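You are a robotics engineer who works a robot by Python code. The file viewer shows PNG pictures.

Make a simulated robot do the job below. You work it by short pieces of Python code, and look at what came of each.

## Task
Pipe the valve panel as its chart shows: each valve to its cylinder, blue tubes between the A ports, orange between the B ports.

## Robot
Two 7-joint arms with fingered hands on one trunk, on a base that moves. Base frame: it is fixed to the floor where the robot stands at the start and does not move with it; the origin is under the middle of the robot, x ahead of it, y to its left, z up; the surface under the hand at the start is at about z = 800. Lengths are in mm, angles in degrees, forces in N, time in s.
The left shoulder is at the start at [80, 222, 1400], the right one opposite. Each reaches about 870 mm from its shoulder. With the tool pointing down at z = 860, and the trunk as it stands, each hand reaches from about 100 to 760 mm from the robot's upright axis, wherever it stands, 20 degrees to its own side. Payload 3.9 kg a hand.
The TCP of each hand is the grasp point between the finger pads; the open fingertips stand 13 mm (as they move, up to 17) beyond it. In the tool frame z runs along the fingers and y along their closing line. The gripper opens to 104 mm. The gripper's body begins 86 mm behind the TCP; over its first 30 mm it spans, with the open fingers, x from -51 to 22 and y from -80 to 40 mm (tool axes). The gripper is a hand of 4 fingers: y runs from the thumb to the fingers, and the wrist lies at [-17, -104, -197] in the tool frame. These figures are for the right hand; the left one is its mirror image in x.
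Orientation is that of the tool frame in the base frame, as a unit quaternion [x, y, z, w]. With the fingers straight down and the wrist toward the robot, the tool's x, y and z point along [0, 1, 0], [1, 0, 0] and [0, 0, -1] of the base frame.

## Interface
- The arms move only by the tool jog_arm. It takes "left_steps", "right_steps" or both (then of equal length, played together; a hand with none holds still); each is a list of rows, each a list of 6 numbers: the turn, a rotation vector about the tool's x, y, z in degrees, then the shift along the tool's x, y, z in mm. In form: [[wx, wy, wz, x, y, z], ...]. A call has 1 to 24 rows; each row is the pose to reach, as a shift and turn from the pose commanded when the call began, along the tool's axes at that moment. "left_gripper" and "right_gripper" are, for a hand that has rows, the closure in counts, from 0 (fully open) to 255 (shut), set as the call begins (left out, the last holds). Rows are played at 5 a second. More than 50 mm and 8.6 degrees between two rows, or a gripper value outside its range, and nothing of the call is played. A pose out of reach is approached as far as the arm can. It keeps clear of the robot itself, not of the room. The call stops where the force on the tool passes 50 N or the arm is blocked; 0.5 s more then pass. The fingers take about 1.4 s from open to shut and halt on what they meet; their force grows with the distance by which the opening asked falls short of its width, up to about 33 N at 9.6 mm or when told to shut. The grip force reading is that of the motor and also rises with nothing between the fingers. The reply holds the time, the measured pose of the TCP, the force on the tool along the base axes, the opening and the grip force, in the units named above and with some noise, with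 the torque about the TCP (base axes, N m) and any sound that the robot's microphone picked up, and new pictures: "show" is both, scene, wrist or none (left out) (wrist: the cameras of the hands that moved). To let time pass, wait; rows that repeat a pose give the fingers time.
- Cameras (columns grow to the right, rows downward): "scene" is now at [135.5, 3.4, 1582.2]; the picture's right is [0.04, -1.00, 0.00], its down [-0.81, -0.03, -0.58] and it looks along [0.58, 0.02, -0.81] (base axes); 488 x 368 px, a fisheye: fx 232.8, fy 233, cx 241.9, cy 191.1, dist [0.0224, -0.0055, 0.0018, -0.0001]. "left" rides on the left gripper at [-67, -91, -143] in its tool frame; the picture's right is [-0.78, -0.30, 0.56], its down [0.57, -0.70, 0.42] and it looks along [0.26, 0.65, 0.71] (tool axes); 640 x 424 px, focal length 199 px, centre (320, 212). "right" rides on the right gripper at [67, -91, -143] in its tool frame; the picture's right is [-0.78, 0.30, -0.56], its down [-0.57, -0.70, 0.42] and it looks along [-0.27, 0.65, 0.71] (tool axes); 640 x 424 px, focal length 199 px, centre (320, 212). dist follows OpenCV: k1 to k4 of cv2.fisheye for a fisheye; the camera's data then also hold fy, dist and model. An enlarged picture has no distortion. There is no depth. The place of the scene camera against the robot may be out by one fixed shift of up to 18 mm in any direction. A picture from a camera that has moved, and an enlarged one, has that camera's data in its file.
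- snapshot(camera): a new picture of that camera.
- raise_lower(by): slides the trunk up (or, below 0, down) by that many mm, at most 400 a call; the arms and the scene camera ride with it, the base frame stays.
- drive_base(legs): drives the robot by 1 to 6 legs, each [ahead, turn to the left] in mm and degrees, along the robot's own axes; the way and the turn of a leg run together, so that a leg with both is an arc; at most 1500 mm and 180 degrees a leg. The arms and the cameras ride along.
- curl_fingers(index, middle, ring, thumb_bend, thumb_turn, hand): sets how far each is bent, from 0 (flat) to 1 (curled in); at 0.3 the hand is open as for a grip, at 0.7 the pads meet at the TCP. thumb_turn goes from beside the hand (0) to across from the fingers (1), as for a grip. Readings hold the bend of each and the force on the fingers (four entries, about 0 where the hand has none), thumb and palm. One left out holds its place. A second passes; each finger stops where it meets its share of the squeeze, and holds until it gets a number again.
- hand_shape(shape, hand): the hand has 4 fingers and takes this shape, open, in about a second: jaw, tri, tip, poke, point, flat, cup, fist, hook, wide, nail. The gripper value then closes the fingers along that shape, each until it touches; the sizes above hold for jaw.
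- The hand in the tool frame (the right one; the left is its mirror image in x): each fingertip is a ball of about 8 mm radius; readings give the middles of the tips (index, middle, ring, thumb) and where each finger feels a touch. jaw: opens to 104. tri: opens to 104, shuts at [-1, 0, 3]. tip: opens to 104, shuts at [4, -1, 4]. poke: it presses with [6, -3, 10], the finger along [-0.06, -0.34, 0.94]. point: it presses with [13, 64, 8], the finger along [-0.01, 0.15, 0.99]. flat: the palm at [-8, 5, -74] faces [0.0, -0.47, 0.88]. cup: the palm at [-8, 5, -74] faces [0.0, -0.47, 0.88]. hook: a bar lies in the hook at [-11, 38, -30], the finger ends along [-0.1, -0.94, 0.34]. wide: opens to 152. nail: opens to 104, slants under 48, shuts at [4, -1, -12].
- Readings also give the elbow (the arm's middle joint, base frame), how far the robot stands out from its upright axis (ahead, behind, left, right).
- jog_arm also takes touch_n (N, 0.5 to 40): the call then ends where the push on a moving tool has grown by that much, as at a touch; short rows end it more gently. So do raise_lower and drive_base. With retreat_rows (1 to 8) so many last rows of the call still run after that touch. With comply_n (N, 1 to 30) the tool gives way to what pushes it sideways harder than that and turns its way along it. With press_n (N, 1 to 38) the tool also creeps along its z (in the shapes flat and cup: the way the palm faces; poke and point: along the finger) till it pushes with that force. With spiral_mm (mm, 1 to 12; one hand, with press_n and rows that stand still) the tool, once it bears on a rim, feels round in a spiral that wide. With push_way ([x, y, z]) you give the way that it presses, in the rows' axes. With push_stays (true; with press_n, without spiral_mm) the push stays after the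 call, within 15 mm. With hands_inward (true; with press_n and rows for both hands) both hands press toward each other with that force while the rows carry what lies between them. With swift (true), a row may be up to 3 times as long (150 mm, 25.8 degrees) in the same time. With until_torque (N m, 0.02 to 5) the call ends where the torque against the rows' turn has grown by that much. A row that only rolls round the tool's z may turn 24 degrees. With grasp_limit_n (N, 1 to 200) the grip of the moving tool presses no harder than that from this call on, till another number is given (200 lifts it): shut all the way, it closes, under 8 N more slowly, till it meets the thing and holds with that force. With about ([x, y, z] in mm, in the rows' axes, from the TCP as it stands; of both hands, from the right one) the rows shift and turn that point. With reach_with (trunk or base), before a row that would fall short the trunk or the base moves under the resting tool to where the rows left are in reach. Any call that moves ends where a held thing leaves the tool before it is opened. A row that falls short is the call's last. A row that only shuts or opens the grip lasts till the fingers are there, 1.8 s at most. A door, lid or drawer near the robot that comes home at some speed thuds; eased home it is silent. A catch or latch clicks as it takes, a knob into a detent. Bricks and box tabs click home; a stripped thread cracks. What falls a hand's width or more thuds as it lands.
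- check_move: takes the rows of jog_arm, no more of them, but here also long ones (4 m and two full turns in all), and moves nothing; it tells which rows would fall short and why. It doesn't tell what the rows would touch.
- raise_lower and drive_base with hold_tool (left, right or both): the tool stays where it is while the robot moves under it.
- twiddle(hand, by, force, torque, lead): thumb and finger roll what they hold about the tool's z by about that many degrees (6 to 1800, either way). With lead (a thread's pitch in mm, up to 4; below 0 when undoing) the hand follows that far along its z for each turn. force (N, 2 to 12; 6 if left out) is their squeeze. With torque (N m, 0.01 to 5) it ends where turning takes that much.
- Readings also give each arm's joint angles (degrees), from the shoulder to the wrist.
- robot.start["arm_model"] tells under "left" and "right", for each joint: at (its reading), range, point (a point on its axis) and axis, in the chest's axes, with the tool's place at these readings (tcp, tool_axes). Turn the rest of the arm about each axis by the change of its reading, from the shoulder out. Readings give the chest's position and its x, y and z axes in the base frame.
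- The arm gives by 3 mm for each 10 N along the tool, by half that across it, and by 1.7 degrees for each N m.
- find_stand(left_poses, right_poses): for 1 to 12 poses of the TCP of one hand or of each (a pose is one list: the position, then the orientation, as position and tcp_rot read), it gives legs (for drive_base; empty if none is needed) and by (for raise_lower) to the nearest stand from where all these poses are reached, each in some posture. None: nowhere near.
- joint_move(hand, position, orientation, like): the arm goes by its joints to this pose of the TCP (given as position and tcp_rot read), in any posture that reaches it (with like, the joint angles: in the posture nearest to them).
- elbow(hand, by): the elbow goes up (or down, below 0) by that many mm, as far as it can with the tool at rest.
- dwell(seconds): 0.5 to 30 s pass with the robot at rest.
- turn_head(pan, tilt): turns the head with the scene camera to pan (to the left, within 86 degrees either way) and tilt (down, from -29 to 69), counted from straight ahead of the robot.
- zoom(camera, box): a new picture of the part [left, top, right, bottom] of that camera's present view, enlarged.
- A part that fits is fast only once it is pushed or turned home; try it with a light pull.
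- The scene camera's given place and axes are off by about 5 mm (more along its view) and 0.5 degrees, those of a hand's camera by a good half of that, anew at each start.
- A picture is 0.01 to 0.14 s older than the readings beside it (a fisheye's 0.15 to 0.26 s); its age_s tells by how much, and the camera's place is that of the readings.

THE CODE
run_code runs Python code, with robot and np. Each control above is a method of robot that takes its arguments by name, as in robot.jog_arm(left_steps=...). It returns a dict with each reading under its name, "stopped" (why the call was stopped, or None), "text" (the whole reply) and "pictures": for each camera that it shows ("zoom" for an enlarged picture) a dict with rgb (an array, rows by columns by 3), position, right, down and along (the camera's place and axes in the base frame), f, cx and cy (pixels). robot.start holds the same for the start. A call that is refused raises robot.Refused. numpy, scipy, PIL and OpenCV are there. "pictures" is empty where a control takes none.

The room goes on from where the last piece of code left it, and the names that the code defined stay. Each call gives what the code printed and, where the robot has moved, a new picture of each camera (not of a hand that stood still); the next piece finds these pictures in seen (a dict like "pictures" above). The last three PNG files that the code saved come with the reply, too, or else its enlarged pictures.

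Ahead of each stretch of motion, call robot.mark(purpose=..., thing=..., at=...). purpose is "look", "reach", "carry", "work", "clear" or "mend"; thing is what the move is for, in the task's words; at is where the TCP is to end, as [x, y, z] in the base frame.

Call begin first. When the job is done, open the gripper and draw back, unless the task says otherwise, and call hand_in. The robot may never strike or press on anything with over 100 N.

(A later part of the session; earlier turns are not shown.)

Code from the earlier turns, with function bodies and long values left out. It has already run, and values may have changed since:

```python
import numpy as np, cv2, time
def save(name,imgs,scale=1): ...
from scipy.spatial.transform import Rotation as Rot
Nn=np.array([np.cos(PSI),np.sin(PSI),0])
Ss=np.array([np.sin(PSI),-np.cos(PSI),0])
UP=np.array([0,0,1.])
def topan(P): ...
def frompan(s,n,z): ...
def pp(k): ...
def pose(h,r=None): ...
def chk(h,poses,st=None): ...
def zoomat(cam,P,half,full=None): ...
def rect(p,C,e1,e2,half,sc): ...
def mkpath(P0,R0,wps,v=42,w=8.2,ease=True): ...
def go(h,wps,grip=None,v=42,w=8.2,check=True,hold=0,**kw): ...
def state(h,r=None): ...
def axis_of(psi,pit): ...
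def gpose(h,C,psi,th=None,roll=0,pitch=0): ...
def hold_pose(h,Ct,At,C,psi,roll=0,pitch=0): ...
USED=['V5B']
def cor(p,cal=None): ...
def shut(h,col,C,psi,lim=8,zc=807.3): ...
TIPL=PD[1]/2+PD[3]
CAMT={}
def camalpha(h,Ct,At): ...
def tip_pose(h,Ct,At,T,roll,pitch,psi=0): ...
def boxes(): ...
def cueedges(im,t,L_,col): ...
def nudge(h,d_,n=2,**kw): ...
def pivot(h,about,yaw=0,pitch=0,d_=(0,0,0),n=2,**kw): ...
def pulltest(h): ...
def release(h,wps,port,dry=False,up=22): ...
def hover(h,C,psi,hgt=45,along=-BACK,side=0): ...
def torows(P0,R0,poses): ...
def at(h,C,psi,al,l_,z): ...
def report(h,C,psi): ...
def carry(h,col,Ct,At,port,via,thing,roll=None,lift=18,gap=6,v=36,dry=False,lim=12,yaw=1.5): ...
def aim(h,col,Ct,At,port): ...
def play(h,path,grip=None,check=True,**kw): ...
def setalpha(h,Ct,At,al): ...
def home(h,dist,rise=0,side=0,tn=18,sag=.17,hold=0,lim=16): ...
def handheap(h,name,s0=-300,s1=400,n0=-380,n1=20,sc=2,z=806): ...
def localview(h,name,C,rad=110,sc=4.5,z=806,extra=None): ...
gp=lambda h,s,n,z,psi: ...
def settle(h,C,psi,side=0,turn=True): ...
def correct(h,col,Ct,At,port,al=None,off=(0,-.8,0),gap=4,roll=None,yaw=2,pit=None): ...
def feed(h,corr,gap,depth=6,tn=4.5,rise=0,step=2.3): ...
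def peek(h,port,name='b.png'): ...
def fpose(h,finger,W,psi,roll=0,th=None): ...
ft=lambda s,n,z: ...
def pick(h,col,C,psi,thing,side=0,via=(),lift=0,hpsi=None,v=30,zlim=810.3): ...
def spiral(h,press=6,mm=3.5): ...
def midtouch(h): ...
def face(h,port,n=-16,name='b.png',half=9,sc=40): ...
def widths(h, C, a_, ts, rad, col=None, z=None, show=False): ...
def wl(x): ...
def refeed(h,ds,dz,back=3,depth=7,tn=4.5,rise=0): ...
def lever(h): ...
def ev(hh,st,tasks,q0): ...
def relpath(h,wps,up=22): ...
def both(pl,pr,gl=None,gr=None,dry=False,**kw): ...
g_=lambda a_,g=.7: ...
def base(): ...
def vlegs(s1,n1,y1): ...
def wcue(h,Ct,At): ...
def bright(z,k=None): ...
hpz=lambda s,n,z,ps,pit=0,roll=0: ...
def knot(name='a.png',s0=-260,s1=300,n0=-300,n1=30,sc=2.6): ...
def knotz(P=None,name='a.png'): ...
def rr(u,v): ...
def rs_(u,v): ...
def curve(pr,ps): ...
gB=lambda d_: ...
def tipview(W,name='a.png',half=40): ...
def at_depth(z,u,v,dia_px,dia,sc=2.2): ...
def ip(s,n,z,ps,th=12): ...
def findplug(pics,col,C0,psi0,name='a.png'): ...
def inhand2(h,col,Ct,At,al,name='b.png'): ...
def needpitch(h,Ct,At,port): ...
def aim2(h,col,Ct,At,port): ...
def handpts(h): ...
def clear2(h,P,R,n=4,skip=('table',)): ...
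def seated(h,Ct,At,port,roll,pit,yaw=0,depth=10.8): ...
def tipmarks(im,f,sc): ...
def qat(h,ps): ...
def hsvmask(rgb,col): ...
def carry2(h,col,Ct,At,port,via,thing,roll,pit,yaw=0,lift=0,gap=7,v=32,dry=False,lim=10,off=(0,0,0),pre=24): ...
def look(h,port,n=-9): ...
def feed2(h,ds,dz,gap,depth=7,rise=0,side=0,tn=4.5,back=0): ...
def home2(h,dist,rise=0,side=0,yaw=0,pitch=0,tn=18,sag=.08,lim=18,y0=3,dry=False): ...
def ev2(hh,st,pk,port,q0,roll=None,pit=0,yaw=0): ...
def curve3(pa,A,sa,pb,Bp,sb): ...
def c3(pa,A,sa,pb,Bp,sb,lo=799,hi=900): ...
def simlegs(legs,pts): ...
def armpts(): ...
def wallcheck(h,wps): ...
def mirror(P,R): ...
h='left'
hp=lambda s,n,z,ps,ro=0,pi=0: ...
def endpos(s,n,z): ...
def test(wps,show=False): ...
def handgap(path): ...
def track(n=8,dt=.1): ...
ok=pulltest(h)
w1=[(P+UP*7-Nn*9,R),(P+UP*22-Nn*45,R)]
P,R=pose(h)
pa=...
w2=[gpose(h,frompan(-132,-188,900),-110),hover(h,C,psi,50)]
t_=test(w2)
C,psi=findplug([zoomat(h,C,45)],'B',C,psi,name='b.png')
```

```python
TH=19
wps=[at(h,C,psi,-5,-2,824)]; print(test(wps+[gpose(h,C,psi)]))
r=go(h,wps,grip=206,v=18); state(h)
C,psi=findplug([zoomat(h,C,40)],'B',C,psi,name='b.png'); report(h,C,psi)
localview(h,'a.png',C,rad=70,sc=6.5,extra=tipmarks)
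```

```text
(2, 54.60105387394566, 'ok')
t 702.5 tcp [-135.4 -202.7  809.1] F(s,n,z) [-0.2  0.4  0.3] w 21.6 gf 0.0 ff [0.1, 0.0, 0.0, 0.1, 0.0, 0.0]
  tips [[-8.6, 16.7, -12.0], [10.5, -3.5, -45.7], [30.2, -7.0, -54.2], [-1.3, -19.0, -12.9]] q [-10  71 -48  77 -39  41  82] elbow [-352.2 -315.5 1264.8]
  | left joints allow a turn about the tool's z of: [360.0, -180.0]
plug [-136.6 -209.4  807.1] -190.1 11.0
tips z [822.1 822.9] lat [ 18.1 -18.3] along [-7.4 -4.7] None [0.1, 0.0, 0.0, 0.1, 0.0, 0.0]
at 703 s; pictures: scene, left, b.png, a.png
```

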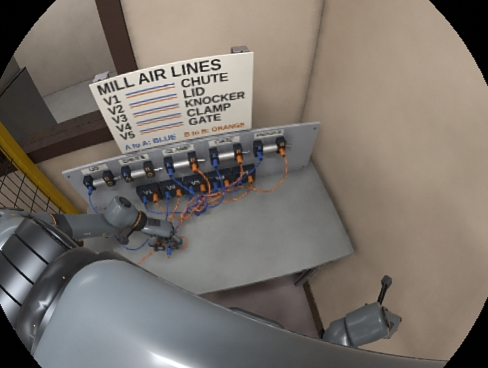

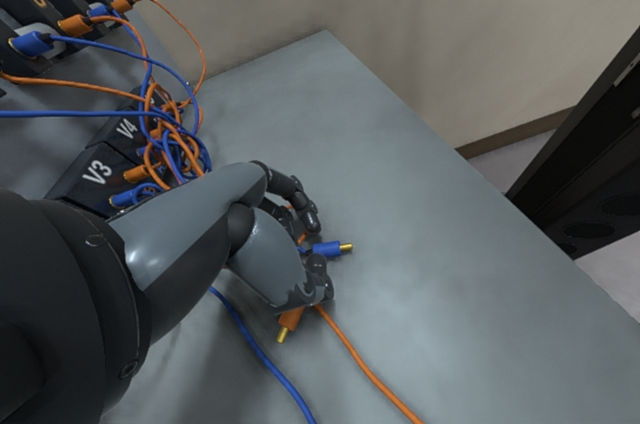

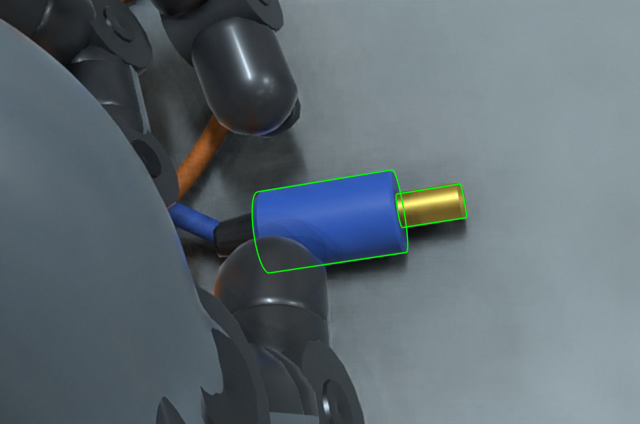

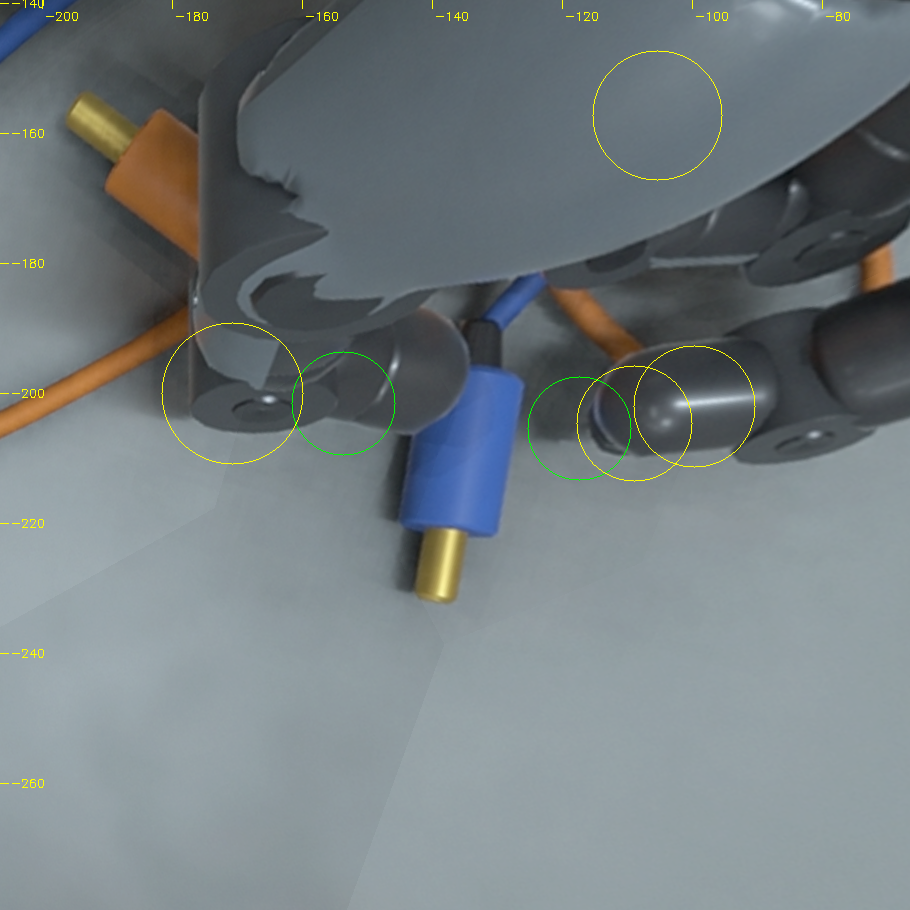

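```python
z_=settle(h,C+axis_of(psi,0)*1.5,psi,side=0)
print(z_)
if z_<810.6:
    Ct,At,C,psi=shut(h,'B',C,psi)
    print('pinch at',(midtouch(h)-C)@axis_of(psi,0))
```

```text
STOPPED: stopped in row 6 (left hand): the force on the tool changed by as much as was asked; the commanded pose now lies on the row's line, as far along as the tool got
tips z [808.  809.3] lat [ 19.2 -17.9] along [-7.4 -4.7] [None, None, None, [-147.3, -200.5, 799.8]] [0.1, 0.0, 0.0, 0.0, 0.7, 0.1]
808.6120254241572
t 706.6 tcp [-135.  -204.6  795.1] F(s,n,z) [0.6 0.3 3.8] w 6.8 gf 8.5 ff [9.4, 0.1, 0.0, 0.0, 9.4, 0.0]
  tips [[-8.2, 7.7, -10.8], [11.6, -2.4, -57.2], [29.8, -5.2, -63.6], [-0.8, -15.1, -13.8]] q [-10  69 -49  74 -39  41  80] elbow [-348.1 -317.9 1253.5]
  | left joints allow a turn about the tool's z of: [360.0, -200.0]
[[-128.8, -206.1, 805.1], None, None, [-142.9, -202.4, 807.5]]
plug [-137.2 -210.9  807.3] -200.5 15.1
[-9.6 -3.6 -9.4] [-0.84, -0.44, 0.316]
pinch at -6.726891459890827
at 707 s; pictures: scene, left, b.png
```

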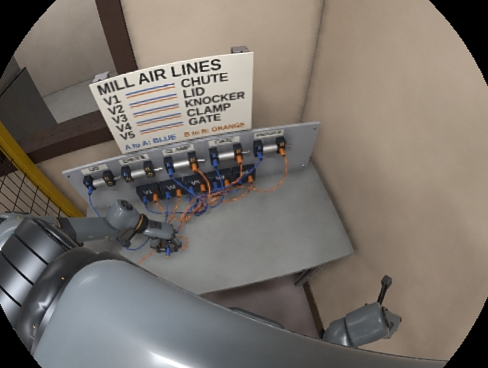

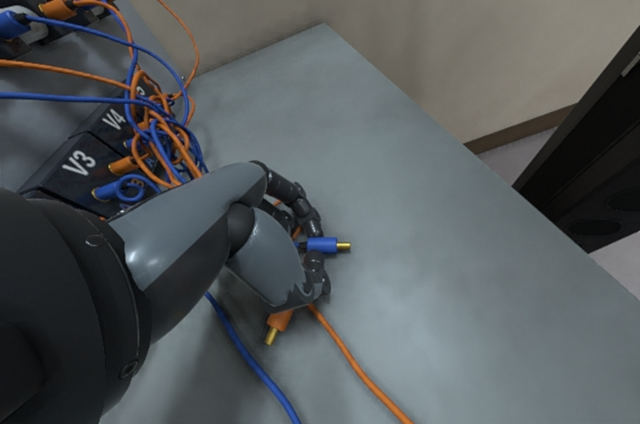

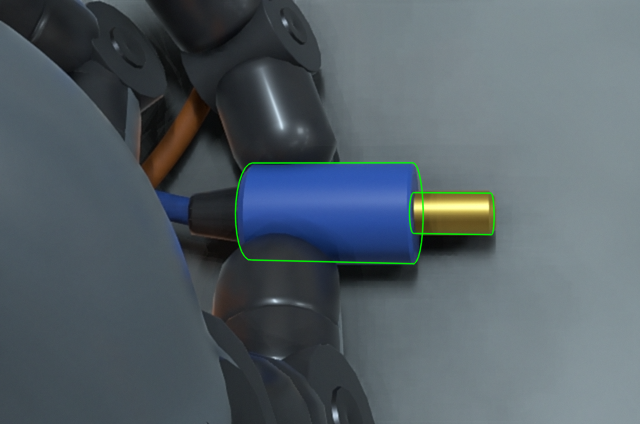

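```python
hp=lambda s,n,z,ps,ro=0,pi=0: hold_pose(h,Ct,At,frompan(s,n,z),ps,ro,pi)
for roll in(-26,-30,-34):
    for pit,yaw in((2,0),(4,0),(4,-2)):
        Pq,Rq=seated(h,Ct,At,'CHA',roll,pit,yaw); print(roll,pit,yaw,clear2(h,Pq,Rq,3),'cam',topan(Pq+Rq@CAMT[h]['position']).round())
P,R=pose(h)
w1=[(P+UP*16,R),hp(-132,-190,870,-165),hp(-140,-170,905,-90,-6),hp(-165,-135,935,-30,-18,1)]
w2=[hp(-208,-90,968,-4,-30,3),tip_pose(h,Ct,At,pp('CHA')-Nn*22+UP*.8,-32,3,0),tip_pose(h,Ct,At,pp('CHA')-Nn*7+UP*.8,-32,3,0)]
print(test(w1+w2,True),min(clear2(h,*p,n=1)[0] for p in mkpath(P,R,w1+w2)))
```

```text
-26 2 0 [(0.6, 'thip', 'CHAbar'), (4.8, 'cam', 'chart'), (6.5, 'thip', 'CHA')] cam [-227.   27. 1139.]
-26 4 0 [(1.3, 'thip', 'CHAbar'), (6.9, 'thip', 'CHA'), (7.7, 'cam', 'chart')] cam [-227.   21. 1141.]
-26 4 -2 [(2.3, 'thip', 'CHAbar'), (6.4, 'cam', 'chart'), (7.7, 'thip', 'CHA')] cam [-226.   22. 1141.]
-30 2 0 [(0.6, 'thip', 'CHAbar'), (5.4, 'thip', 'CHA'), (6.2, 'thmid', 'CHA')] cam [-238.   27. 1138.]
-30 4 0 [(1.4, 'thip', 'CHAbar'), (5.8, 'thip', 'CHA'), (7.5, 'thmid', 'CHA')] cam [-238.   21. 1140.]
-30 4 -2 [(2.3, 'thip', 'CHAbar'), (6.6, 'thip', 'CHA'), (8.1, 'thmid', 'CHA')] cam [-237.   22. 1140.]
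-34 2 0 [(0.7, 'thip', 'CHAbar'), (4.2, 'thip', 'CHA'), (6.0, 'thmid', 'CHA')] cam [-250.   27. 1137.]
-34 4 0 [(1.5, 'thip', 'CHAbar'), (4.7, 'thip', 'CHA'), (7.4, 'thmid', 'CHA')] cam [-250.   22. 1138.]
-34 4 -2 [(2.4, 'thip', 'CHAbar'), (5.5, 'thip', 'CHA'), (7.9, 'thmid', 'CHA')] cam [-248.   23. 1138.]
[-137. -211.  827.] [-12  73 -47  79 -38  39  82] 0.0
[-135. -202.  854.] [-22  77 -40  89 -27  28  86] 0.0
[-132. -191.  869.] [-31  77 -33  96 -18  17  88] 0.0
[-131. -186.  879.] [-40  75 -25 104 -11   5  91] 0.0
[-132. -182.  887.] [-46  70 -19 110  -8  -8  95] 0.0
[-134. -179.  893.] [-50  63 -15 115  -8 -21 101] 0.0
[-137. -175.  899.] [-50  56 -13 119  -7 -35 106] 0.0
[-141. -169.  906.] [-49  47 -11 123  -7 -49 110] 0.0
[-145. -162.  913.] [-46  38  -9 125  -4 -61 113] 0.0
[-151. -154.  920.] [-42  28  -5 125  -3 -74 115] 0.0
[-158. -143.  928.] [-36  19   0 124  -3 -85 119] 0.0
[-170. -131.  939.] [-29  11   7 123  -2 -95 123] 0.0
[-196. -107.  960.] [ -22    8   19  121    4 -102  127] 0.0
[-220.  -50.  975.] [ -10   12   28  112   10 -107  131] 0.0
(28, 8.339290781841555, 'ok') (18.8, 'thip', 'CHAbar')
at 707 s; pictures: scene
```

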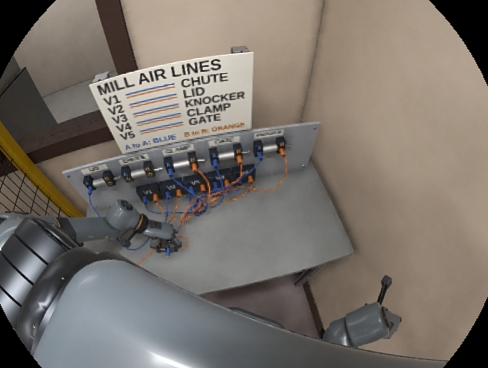

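```python
w2=[hp(-208,-90,968,-5,-29,3),tip_pose(h,Ct,At,pp('CHA')-Nn*22+UP*.8,-31,4,-2),tip_pose(h,Ct,At,pp('CHA')-Nn*7+UP*.8,-31,4,-2)]
robot.mark(purpose='carry',thing='blue tube from V1 A to CHUTE A',at=w2[-1][0].tolist())
r=go(h,w1,grip=255,v=32,grasp_limit_n=12); state(h)
z=zoomat(h,pose(h)[0]+pose(h)[1]@Ct,70); save('b.png',[g_(z['rgb'])],1.5)
if not r['stopped'] and np.linalg.norm(r['left_ft_force'])<3:
    r=go(h,w2,v=22,touch_n=5); state(h); look(h,'CHA')
```

```text
t 711.5 tcp [-164.2 -143.9  922.7] F(s,n,z) [-0.2 -0.5 -0.4] w 4.9 gf 4.9 ff [7.0, 0.0, 0.0, 0.0, 7.5, 0.0]
  tips [[-8.2, 7.7, -10.8], [11.6, -2.4, -57.2], [29.8, -5.2, -63.6], [1.6, -14.9, -13.3]] q [-36  40  -5 126  14 -89 145] elbow [-347.  -472.  1190.7]
  | left joints allow a turn about the tool's z of: [360.0, -50.0]
t 718.0 tcp [-213.9  -34.1  962.6] F(s,n,z) [ 1.1 -0.1 -0.4] w 4.9 gf 5.6 ff [5.9, 0.0, 0.0, 0.0, 6.7, 0.0]
  tips [[-8.2, 7.7, -10.8], [11.6, -2.4, -57.2], [29.8, -5.2, -63.6], [1.6, -14.9, -13.3]] q [-22  38  15 112  34 -96 152] elbow [-317.1 -413.7 1161.4]
  | left joints allow a turn about the tool's z of: [360.0, -40.0]
port [-219.9   -0.2  975.3] cam [-238.3    7.4 1139. ] view dir (s,z) [-0.11, 0.99] midtouch [-218.2  -34.2  974.1] level alpha at n=-7: 5.0, n=-18: 8.9
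at 718 s; pictures: scene, left, b.png, a.png
```

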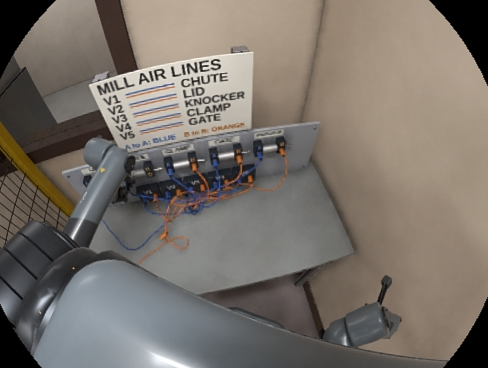

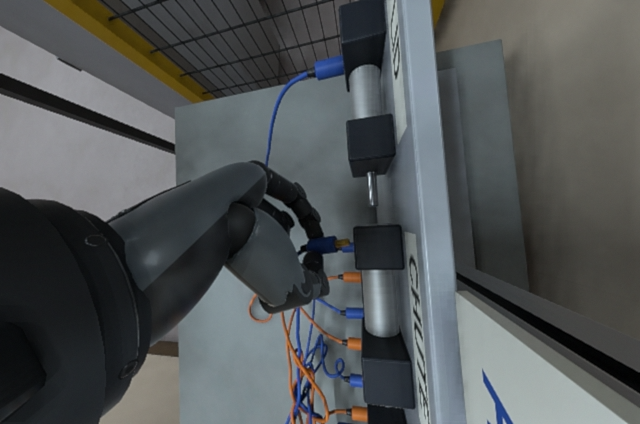

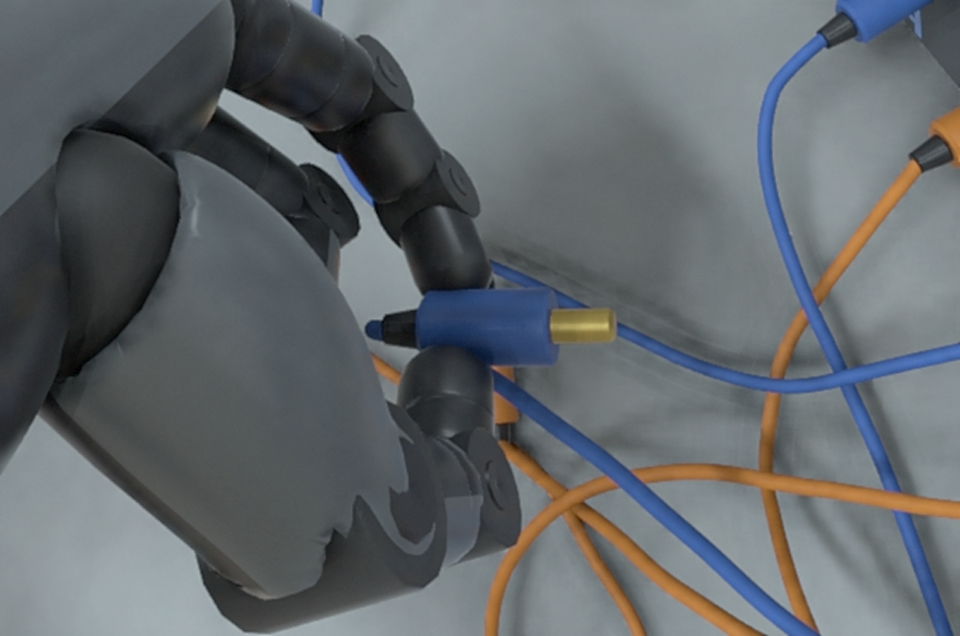

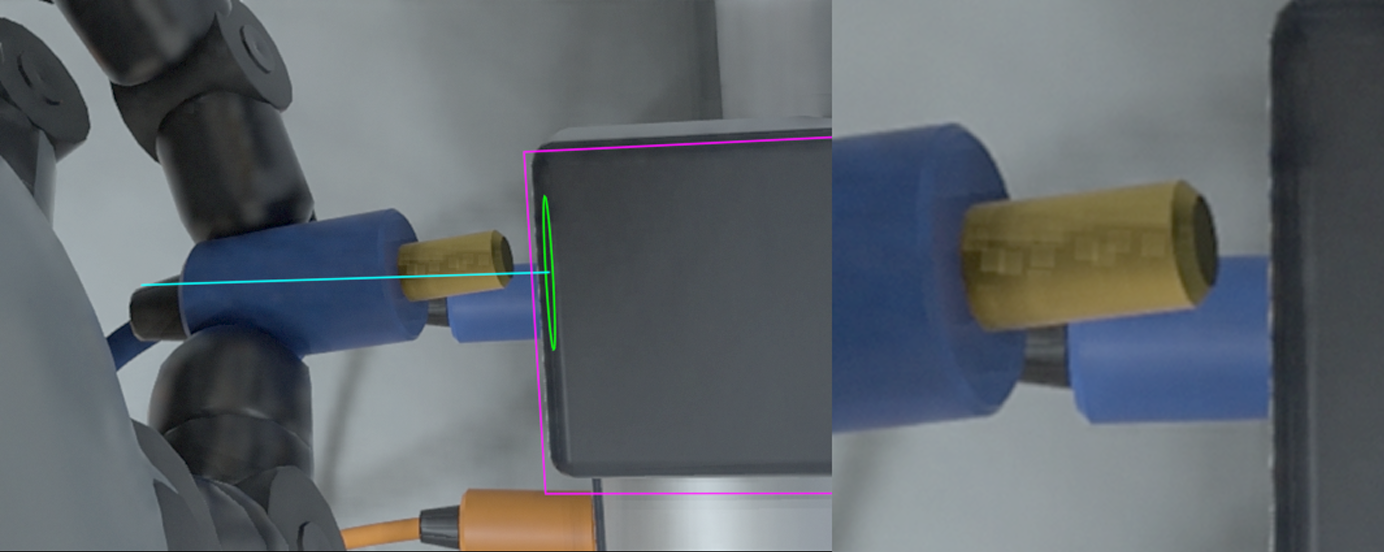

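```python
face(h,'CHA',n=-15,name='a.png')
Ct2,At2=inhand2(h,'B',Ct,At,18)
print(boxes())
for roll in(-31,-36):
    for pit,yaw in((3,2),(5,2)):
        Pq,Rq=seated(h,Ct2,At2,'CHA',roll,pit,yaw); print(roll,pit,yaw,clear2(h,Pq,Rq,4),'cam',topan(Pq+Rq@CAMT[h]['position']).round(),chk(h,[(Pq,Rq)])[:80])
```

```text
cam [-238.4    7.4 1138.9] level alpha at n -15 7.7
C [-218.5  -28.3  975. ] psi 8.0 pit 8.8 cost 22.7 tip [-221.6   -6.1  978.4] pinch at -5.9
{'board': (-460, 460, 27, 40, 800, 1050), 'chart': (-210, 210, 37, 60, 1050, 1330), 'valves': (-224, 224, 0, 30, 822, 899), 'table': (-495, 495, -372, 60, 700, 800), 'wall': (515, 600, -2000, 500, 0, 2000), 'LIA': (np.float64(-383.92137586892414), np.float64(-355.92137586892414), 0, 30, 958, 1011), 'LIAbar': (np.float64(-369.92137586892414), np.float64(-289.92137586892414), 2, 30, 970, 1000), 'LIArod': (np.float64(-289.92137586892414), np.float64(-241.92137586892414), 12, 20, 981, 989), 'LIB': (np.float64(-303.88897954163104), np.float64(-275.88897954163104), 0, 30, 958, 1011), 'CHA': (np.float64(-233.913087420451), np.float64(-205.913087420451), 0, 30, 958, 1011), 'CHAbar': (np.float64(-219.913087420451), np.float64(-139.913087420451), 2, 30, 970, 1000), 'CHArod': (np.float64(-139.913087420451), np.float64(-91.913087420451), 12, 20, 981, 989), 'CHB': (np.float64(-153.8806910931579), np.float64(-125.8806910931579), 0, 30, 958, 1011), 'CLA': (np.float64(-83.90479897197787), np.float64(-55.90479897197787), 0, 30, 958, 1011), 'CLAbar': (np.float64(-69.90479897197787), np.float64(10.095201028022132), 2, 30, 970, 1000), 'CLArod': (np.float64(10.095201028022132), np.float64(58.09520102802213), 12, 20, 981, 989), 'CLB': (np.float64(-3.8724026446848026), np.float64(24.127597355315196), 0, 30, 958, 1011), 'GAA': (np.float64(66.1034894764952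), np.float64(94.1034894764952), 0, 30, 958, 1011), 'GAAbar': (np.float64(80.1034894764952), np.float64(160.1034894764952), 2, 30, 970, 1000), 'GAArod': (np.float64(160.1034894764952), np.float64(208.1034894764952), 12, 20, 981, 989), 'GAB': (np.float64(146.1358858037883), np.float64(174.1358858037883), 0, 30, 958, 1011), 'KNA': (np.float64(216.1117779249683), np.float64(244.1117779249683), 0, 30, 958, 1011), 'KNAbar': (np.float64(230.1117779249683), np.float64(310.1117779249683), 2, 30, 970, 1000), 'KNArod': (np.float64(310.1117779249683), np.float64(358.1117779249683), 12, 20, 981, 989), 'KNB': (np.float64(296.1441742522614), np.float64(324.1441742522614), 0, 30, 958, 1011), 'plugV5B': (np.float64(195.07660173108061), np.float64(207.07660173108061), -30, 0, np.float64(848.9554841489745), np.float64(860.9554841489745)), 'plugV4B': (np.float64(105.04092529120896), np.float64(117.04092529120896), -30, 0, np.float64(848.9554841489745), np.float64(860.9554841489745)), 'plugV5A': (np.float64(153.06610402840604), np.float64(165.06610402840604), -30, 0, np.float64(848.9554841489745), np.float64(860.9554841489745)), 'plugV4A': (np.float64(63.030427588534394), np.float64(75.0304275885344), -30, 0, np.float64(848.9554841489745), np.float64(860.9554841489745)), 'plugGAB': (np.float64(154.11128211369595), np.float64(166.11128211369595), -30, 0, np.float64(969.3055876758177), np.float64(981.3055876758177)), 'plugV3B': (np.float64(15.005248851337285), np.float64(27.005248851337285), -30, 0, np.float64(848.9554841489745), np.float64(860.9554841489745)), 'plugV1B': (np.float64(-165.06610402840604), np.float64(-153.06610402840604), -30, 0, np.float64(848.9554841489745), np.float64(860.9554841489745)), 'plugKNA': (np.float64(224.0765832401371), np.float64(236.0765832401371), -30, 0, np.float64(969.3055876758177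), np.float64(981.3055876758177)), 'plugV3A': (np.float64(-27.005248851337285), np.float64(-15.005248851337285), -30, 0, np.float64(848.9554841489745), np.float64(860.9554841489745)), 'plugV1A': (np.float64(-207.07660173108061), np.float64(-195.07660173108061), -30, 0, np.float64(848.9554841489745), np.float64(860.9554841489745)), 'plugV2B': (np.float64(-75.0304275885344), np.float64(-63.030427588534394), -30, 0, np.float64(848.9554841489745), np.float64(860.9554841489745)), 'plugCLB': (np.float64(4.119620476774662), np.float64(16.119620476774664), -30, 0, np.float64(969.3055876758177), np.float64(981.3055876758177)), 'plugKNB': (np.float64(304.1029437506172), np.float64(316.1029437506172), -30, 0, np.float64(969.3055876758177), np.float64(981.3055876758177)), 'plugGAA': (np.float64(74.08492160321582), np.float64(86.08492160321582), -30, 0, np.float64(969.3055876758177), np.float64(981.3055876758177)), 'plugCLA': (np.float64(-75.90674003370547), np.float64(-63.906740033705475), -30, 0, np.float64(969.3055876758177), np.float64(981.3055876758177)), 'plugLIA': (np.float64(-375.890063307548), np.float64(-363.890063307548), -30, 0, np.float64(969.3055876758177), np.float64(981.3055876758177)), 'plugV2A': (np.float64(-117.04092529120896), np.float64(-105.04092529120896), -30, 0, np.float64(848.9554841489745), np.float64(860.9554841489745))}
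-31 3 2 [(2.6, 'thip', 'CHAbar'), (4.5, 'thmid', 'CHA'), (5.1, 'thip', 'CHA'), (13.1, 'thmid', 'CHAbar')] cam [-238.   40. 1134.] ok
-31 5 2 [(3.4, 'thip', 'CHAbar'), (5.7, 'thip', 'CHA'), (5.8, 'thmid', 'CHA'), (14.2, 'thmid', 'CHAbar')] cam [-238.   35. 1136.] ok
-36 3 2 [(2.8, 'thip', 'CHAbar'), (4.0, 'thip', 'CHA'), (5.0, 'thmid', 'CHA'), (14.3, 'thmid', 'CHAbar')] cam [-251.   40. 1132.] ok
-36 5 2 [(3.6, 'thip', 'CHAbar'), (4.7, 'thip', 'CHA'), (6.4, 'thmid', 'CHA'), (15.4, 'thmid', 'CHAbar')] cam [-251.   35. 1134.] ok
at 722 s; pictures: scene, a.png, b.png
```

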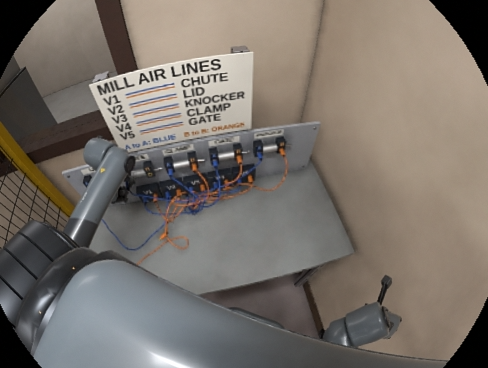

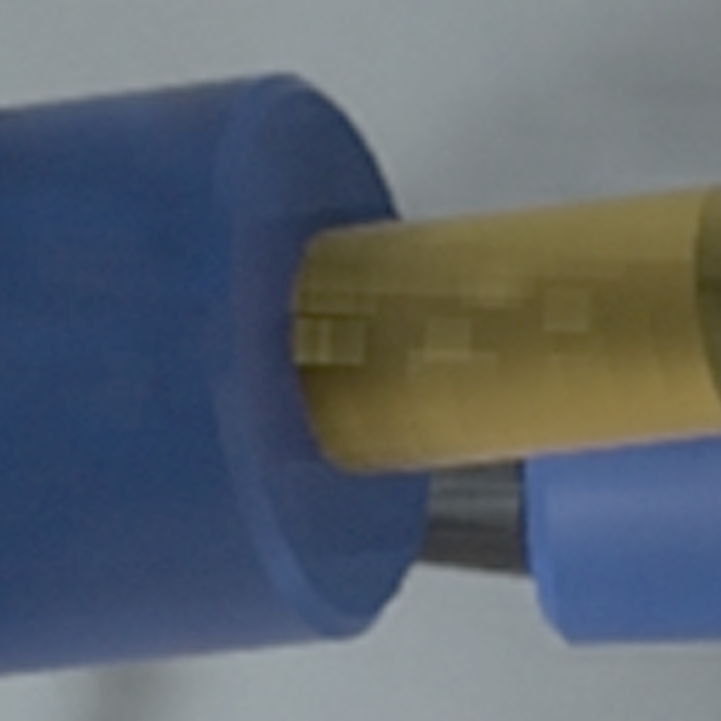

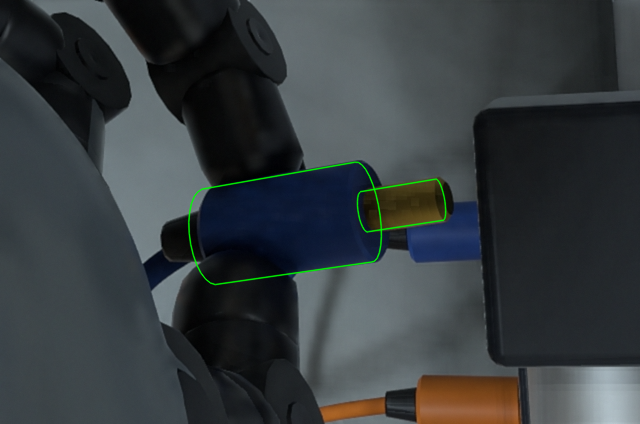

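```python
Ct,At=inhand2(h,'B',Ct,At,20); Ct=Ct+At*1.2
P,R=pose(h); print('tip now',topan(P+R@(Ct+At*TIPL)))
tg=tip_pose(h,Ct,At,pp('CHA')-Nn*5.5-Ss*1.2+UP*.6,-35,4.5,2.5)
Pq,Rq=seated(h,Ct,At,'CHA',-35,5.5,3.5); print(clear2(h,Pq,Rq,4),topan(Pq+Rq@CAMT[h]['position']),chk(h,[tg,(Pq,Rq)]))
robot.mark(purpose='work',thing='blue plug into CHUTE A',at=Pq.tolist())
r=play(h,mkpath(P,R,[tg],v=6,w=4,ease=False),grip=255,grasp_limit_n=14); state(h); look(h,'CHA'); face(h,'CHA',n=-16,name='b.png')
```

```text
C [-219.1  -27.6  975.3] psi 10.8 pit 10.8 cost 22.4 tip [-223.2   -5.7  979.5] pinch at -6.7
tip now [-223.5   -4.5  979.7]
[(5.7, 'thip', 'CHAbar'), (6.8, 'thip', 'CHA'), (7.2, 'thmid', 'CHA'), (15.9, 'thmid', 'CHAbar')] [-246.9   36.8 1132.7] ok
t 722.9 tcp [-216.8  -39.2  964.7] F(s,n,z) [ 1.2 -0.3 -1. ] w 4.5 gf 6.2 ff [6.7, 0.1, 0.0, 0.1, 7.4, 0.0]
  tips [[-8.2, 7.7, -10.8], [10.5, -1.3, -58.3], [29.8, -5.2, -63.6], [0.0, -14.5, -12.2]] q [-20  40  18 108  43 -98 140] elbow [-321.6 -402.3 1170.5]
  | left joints allow a turn about the tool's z of: [360.0, -40.0]
port [-219.9   -0.2  975.3] cam [-248.3   25.9 1131.7] view dir (s,z) [-0.18, 0.98] midtouch [-222.6  -37.2  975.7] level alpha at n=-7: 11.9, n=-18: 15.8
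cam [-248.3   25.9 1131.7] level alpha at n -16 14.3
at 723 s; pictures: scene, left, a.png, b.png
```

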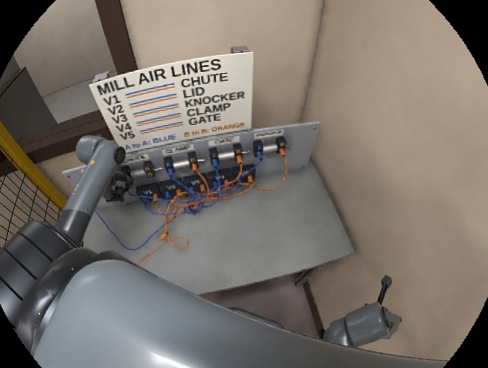

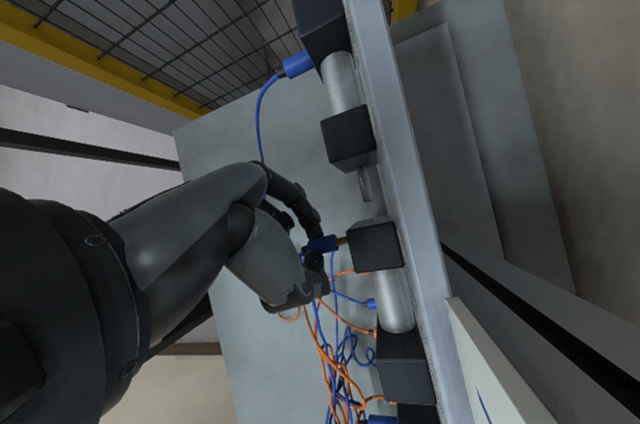

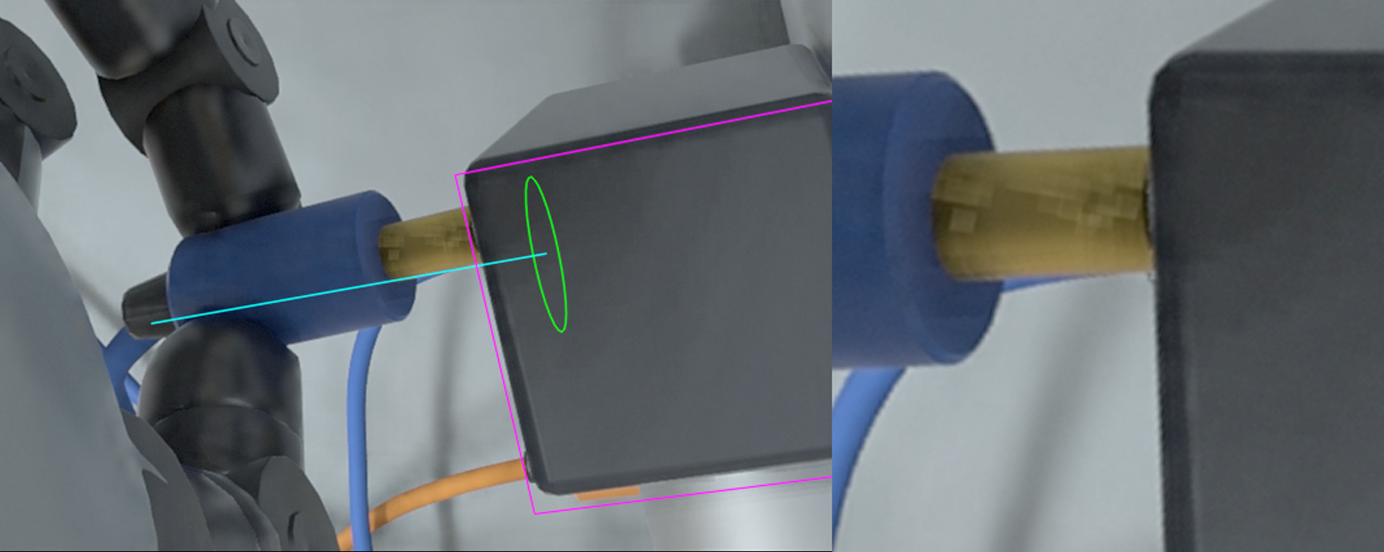

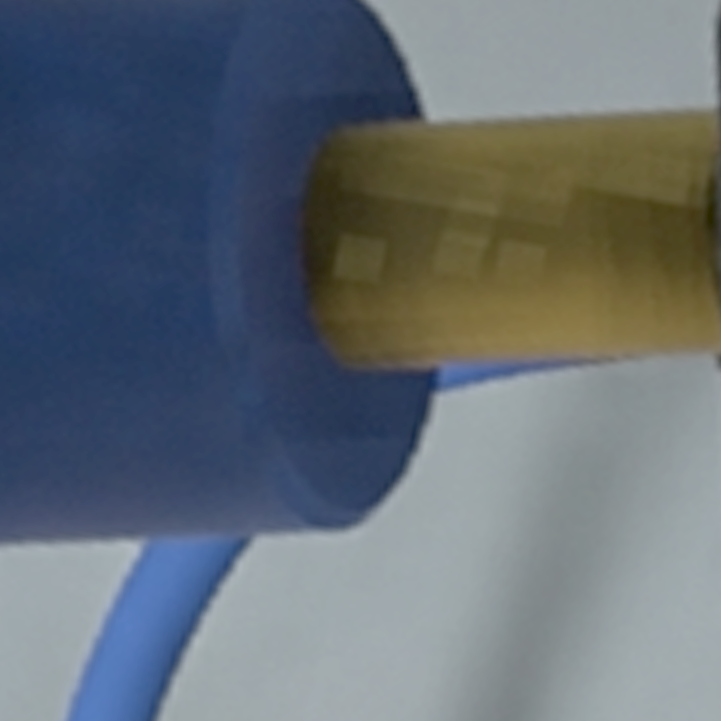

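```python
P,R=pose(h); print('planned tcp',topan(tg[0]),'actual',topan(P),'tip by old fit',topan(P+R@(Ct+At*TIPL)),'turn err',np.degrees(Rot.from_matrix(R@tg[1].T).as_rotvec())@np.c_[Ss,Nn,UP])
z=cor(zoomat(h,pp('CHA')+UP*30+Nn*10,45))
im=g_(rect(z,frompan(topan(pp('CHA'))[0],14,1011),Nn,-Ss,20,20),.5); 
z2=cor(zoomat(h,pp('CHA')-Nn*20,36)); v_=z2['position']-pp('CHA'); v_-=Nn*(v_@Nn); v_/=np.linalg.norm(v_)
im2=g_(rect(z2,pp('CHA')-Nn*18-Ss*3,Nn,np.cross(v_,Nn),20,20),.5); save('a.png',[im,im2])
with np.printoptions(precision=3):
    Cf=pp('CHA')-Nn*16.5-Ss*2.8; print(widths(h,Cf,axis_of(2.5,7),(-8,-3),6.93,z=z2),widths(h,Cf,axis_of(2.5,7),(3,8),2.95,z=z2))
```

```text
planned tcp [-215.1  -38.1  962.5] actual [-216.8  -39.2  964.7] tip by old fit [-222.9   -6.9  978. ] turn err [-0.1 -0.5 -0. ]
(array([-0.12, -0.09, -0.04, -0.  ]), array([14.111, 14.117, 14.09 , 14.054]), np.float64(151.7)) (array([-0.15, -0.01,  0.07,  0.15]), array([6.563, 6.366, 6.241, 6.13 ]), np.float64(151.7))
at 723 s; pictures: a.png
```

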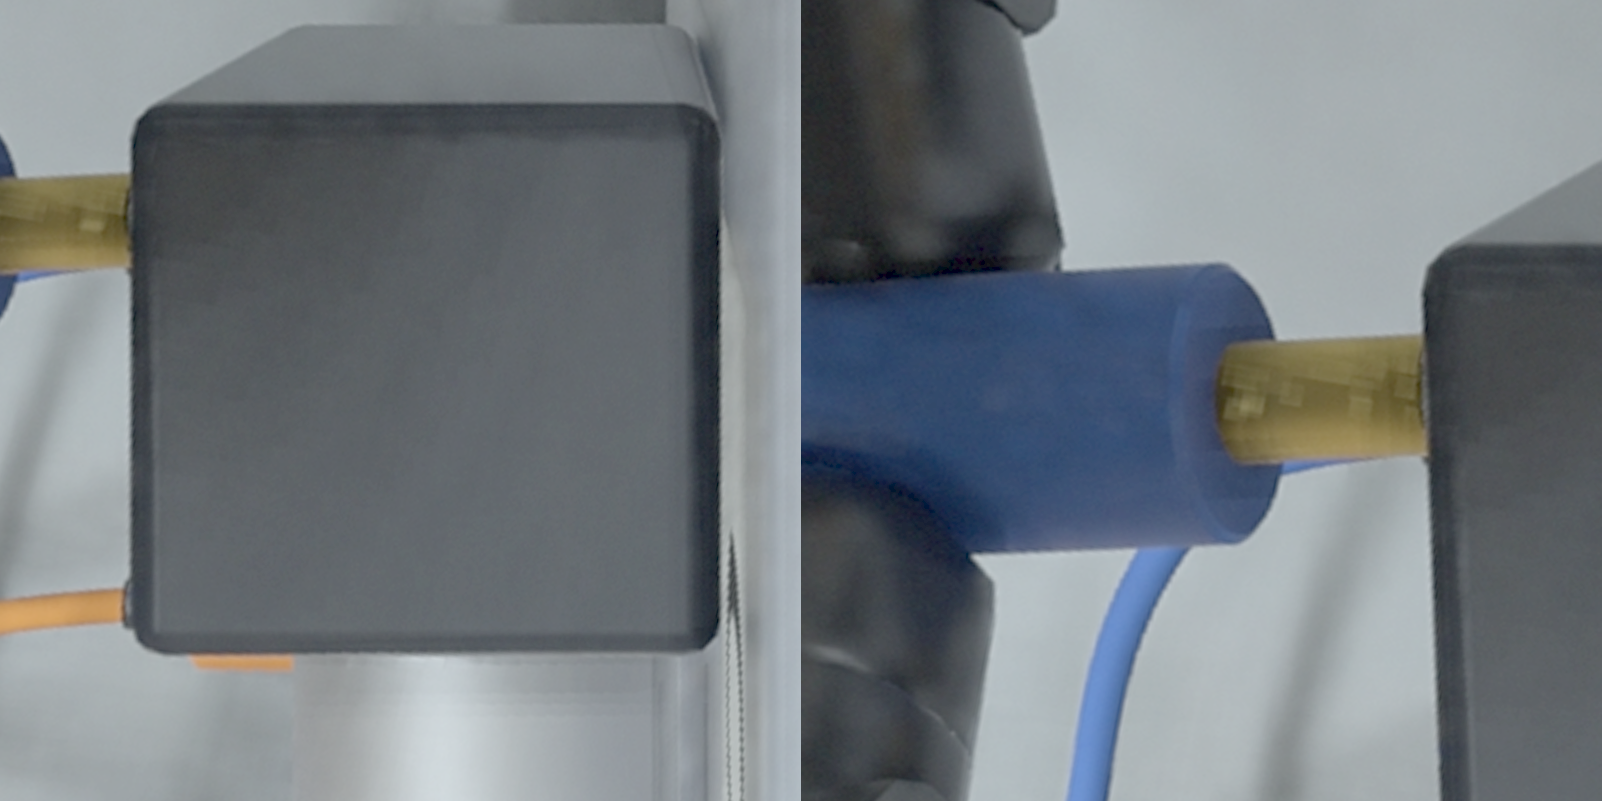

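```python
nudge(h,(2.6,1.5,-2.6),n=1)
def blockview(port,name='a.png'):
    z=cor(zoomat(h,pp(port)+UP*22-Nn*4,45))
    im=g_(rect(z,frompan(topan(pp(port))[0],14,1011),Nn,-Ss,20,20),.5)
    v_=z['position']-pp(port); v_-=Nn*(v_@Nn); v_/=np.linalg.norm(v_)
    im2=g_(rect(z,pp(port)-Nn*18,Nn,np.cross(v_,Nn),20,20),.5); save(name,[im,im2]); 
    P,R=pose(h); print('cam',topan(z['position']),'view',(v_@np.c_[Ss,UP]).round(2).tolist(),'midtouch',topan(midtouch(h)),'tip by fit',topan(P+R@(Ct+At*TIPL))); return z
z2=blockview('CHA')
with np.printoptions(precision=3):
    Cf=pp('CHA')-Nn*15-Ss*1; print(widths(h,Cf,axis_of(2.5,7),(-8,-3),6.93,z=z2))
```

```text
t 723.5 tcp [-213.7  -39.1  961. ] F(s,n,z) [ 1.2 -1.   0.2] w 4.6 gf 6.3 ff [6.8, 0.0, 0.0, 0.1, 7.1, 0.0]
  tips [[-8.2, 7.7, -10.8], [10.5, -1.3, -58.3], [29.8, -5.2, -63.6], [0.0, -14.5, -12.2]] q [-20  40  18 107  43 -98 140] elbow [-319.9 -399.3 1166.7]
  | left joints allow a turn about the tool's z of: [360.0, -40.0]
moved [ 3.1  0.2 -3.7] [[-224.3, -36.8, 967.7], None, None, [-214.5, -37.0, 975.0]]
cam [-245.    26.4 1128.1] view [-0.16, 0.99] midtouch [-219.4  -36.9  971.4] tip by fit [-219.8   -6.7  974.3]
(array([-0.79, -0.77, -0.73, -0.73]), array([13.724, 13.719, 13.677, 13.719]), np.float64(148.2))
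at 724 s; pictures: scene, left, a.png
```

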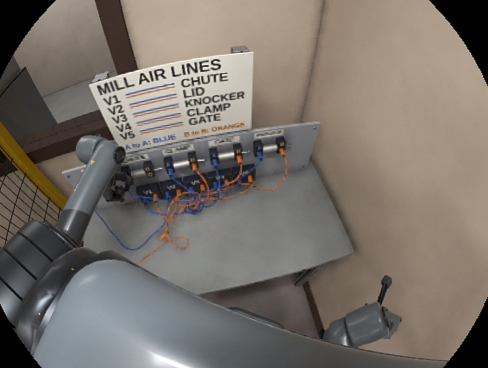

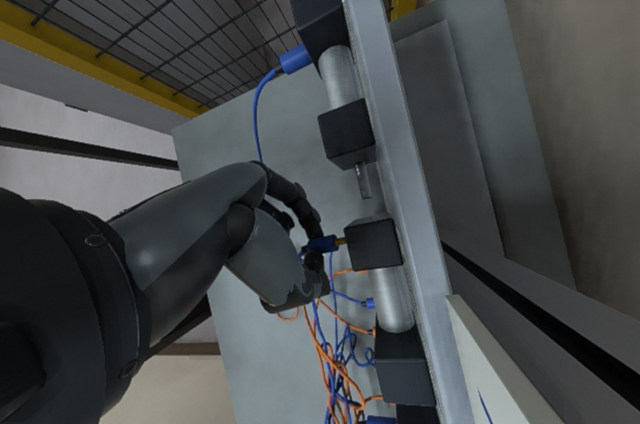

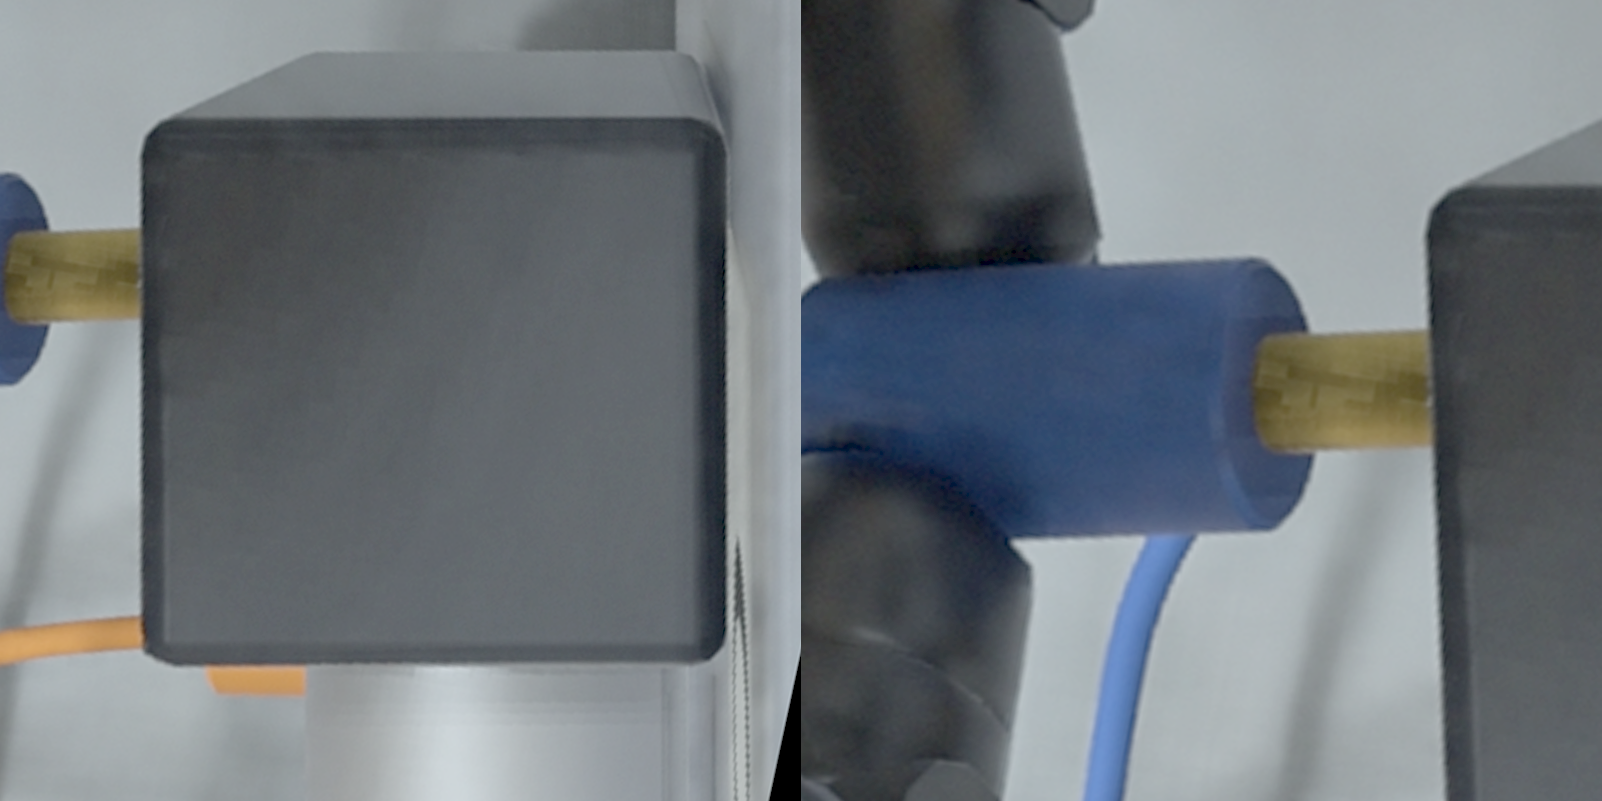

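```python
d_=feed2(h,0,.4,3.9,depth=7,rise=2.2,side=-.8); print(d_); z2=blockview('CHA')
```

```text
STOPPED: stopped in row 6 (left hand): the force on the tool changed by as much as was asked; the commanded pose now lies on the row's line, as far along as the tool got
t 725.6 tcp [-214.6  -29.4  961.6] F(s,n,z) [ 0.5 -1.6 -1.9] w 3.6 gf 13.9 ff [13.1, 0.0, 0.0, 0.0, 12.3, 0.1]
  tips [[-8.2, 7.7, -10.8], [10.5, -1.3, -58.3], [29.8, -5.2, -63.6], [0.9, -14.1, -12.7]] q [-18  41  18 106  43 -98 139] elbow [-314.7 -394.8 1169.2]
  | left joints allow a turn about the tool's z of: [360.0, -40.0]
  | stopped in row 6 (left hand): the force on the tool changed by as much as was asked; the commanded pose now lies on the row's line, as far along as the tool got
moved [-0.9  9.7  0.6] [[-224.4, -28.0, 968.9], None, None, [-214.9, -28.5, 975.6]]
5.8090029772687135
cam [-245.2   33.9 1128.3] view [-0.16, 0.99] midtouch [-219.7  -28.3  972.2] tip by fit [-220.7    3.   974.9]
at 726 s; pictures: scene, left, a.png
```

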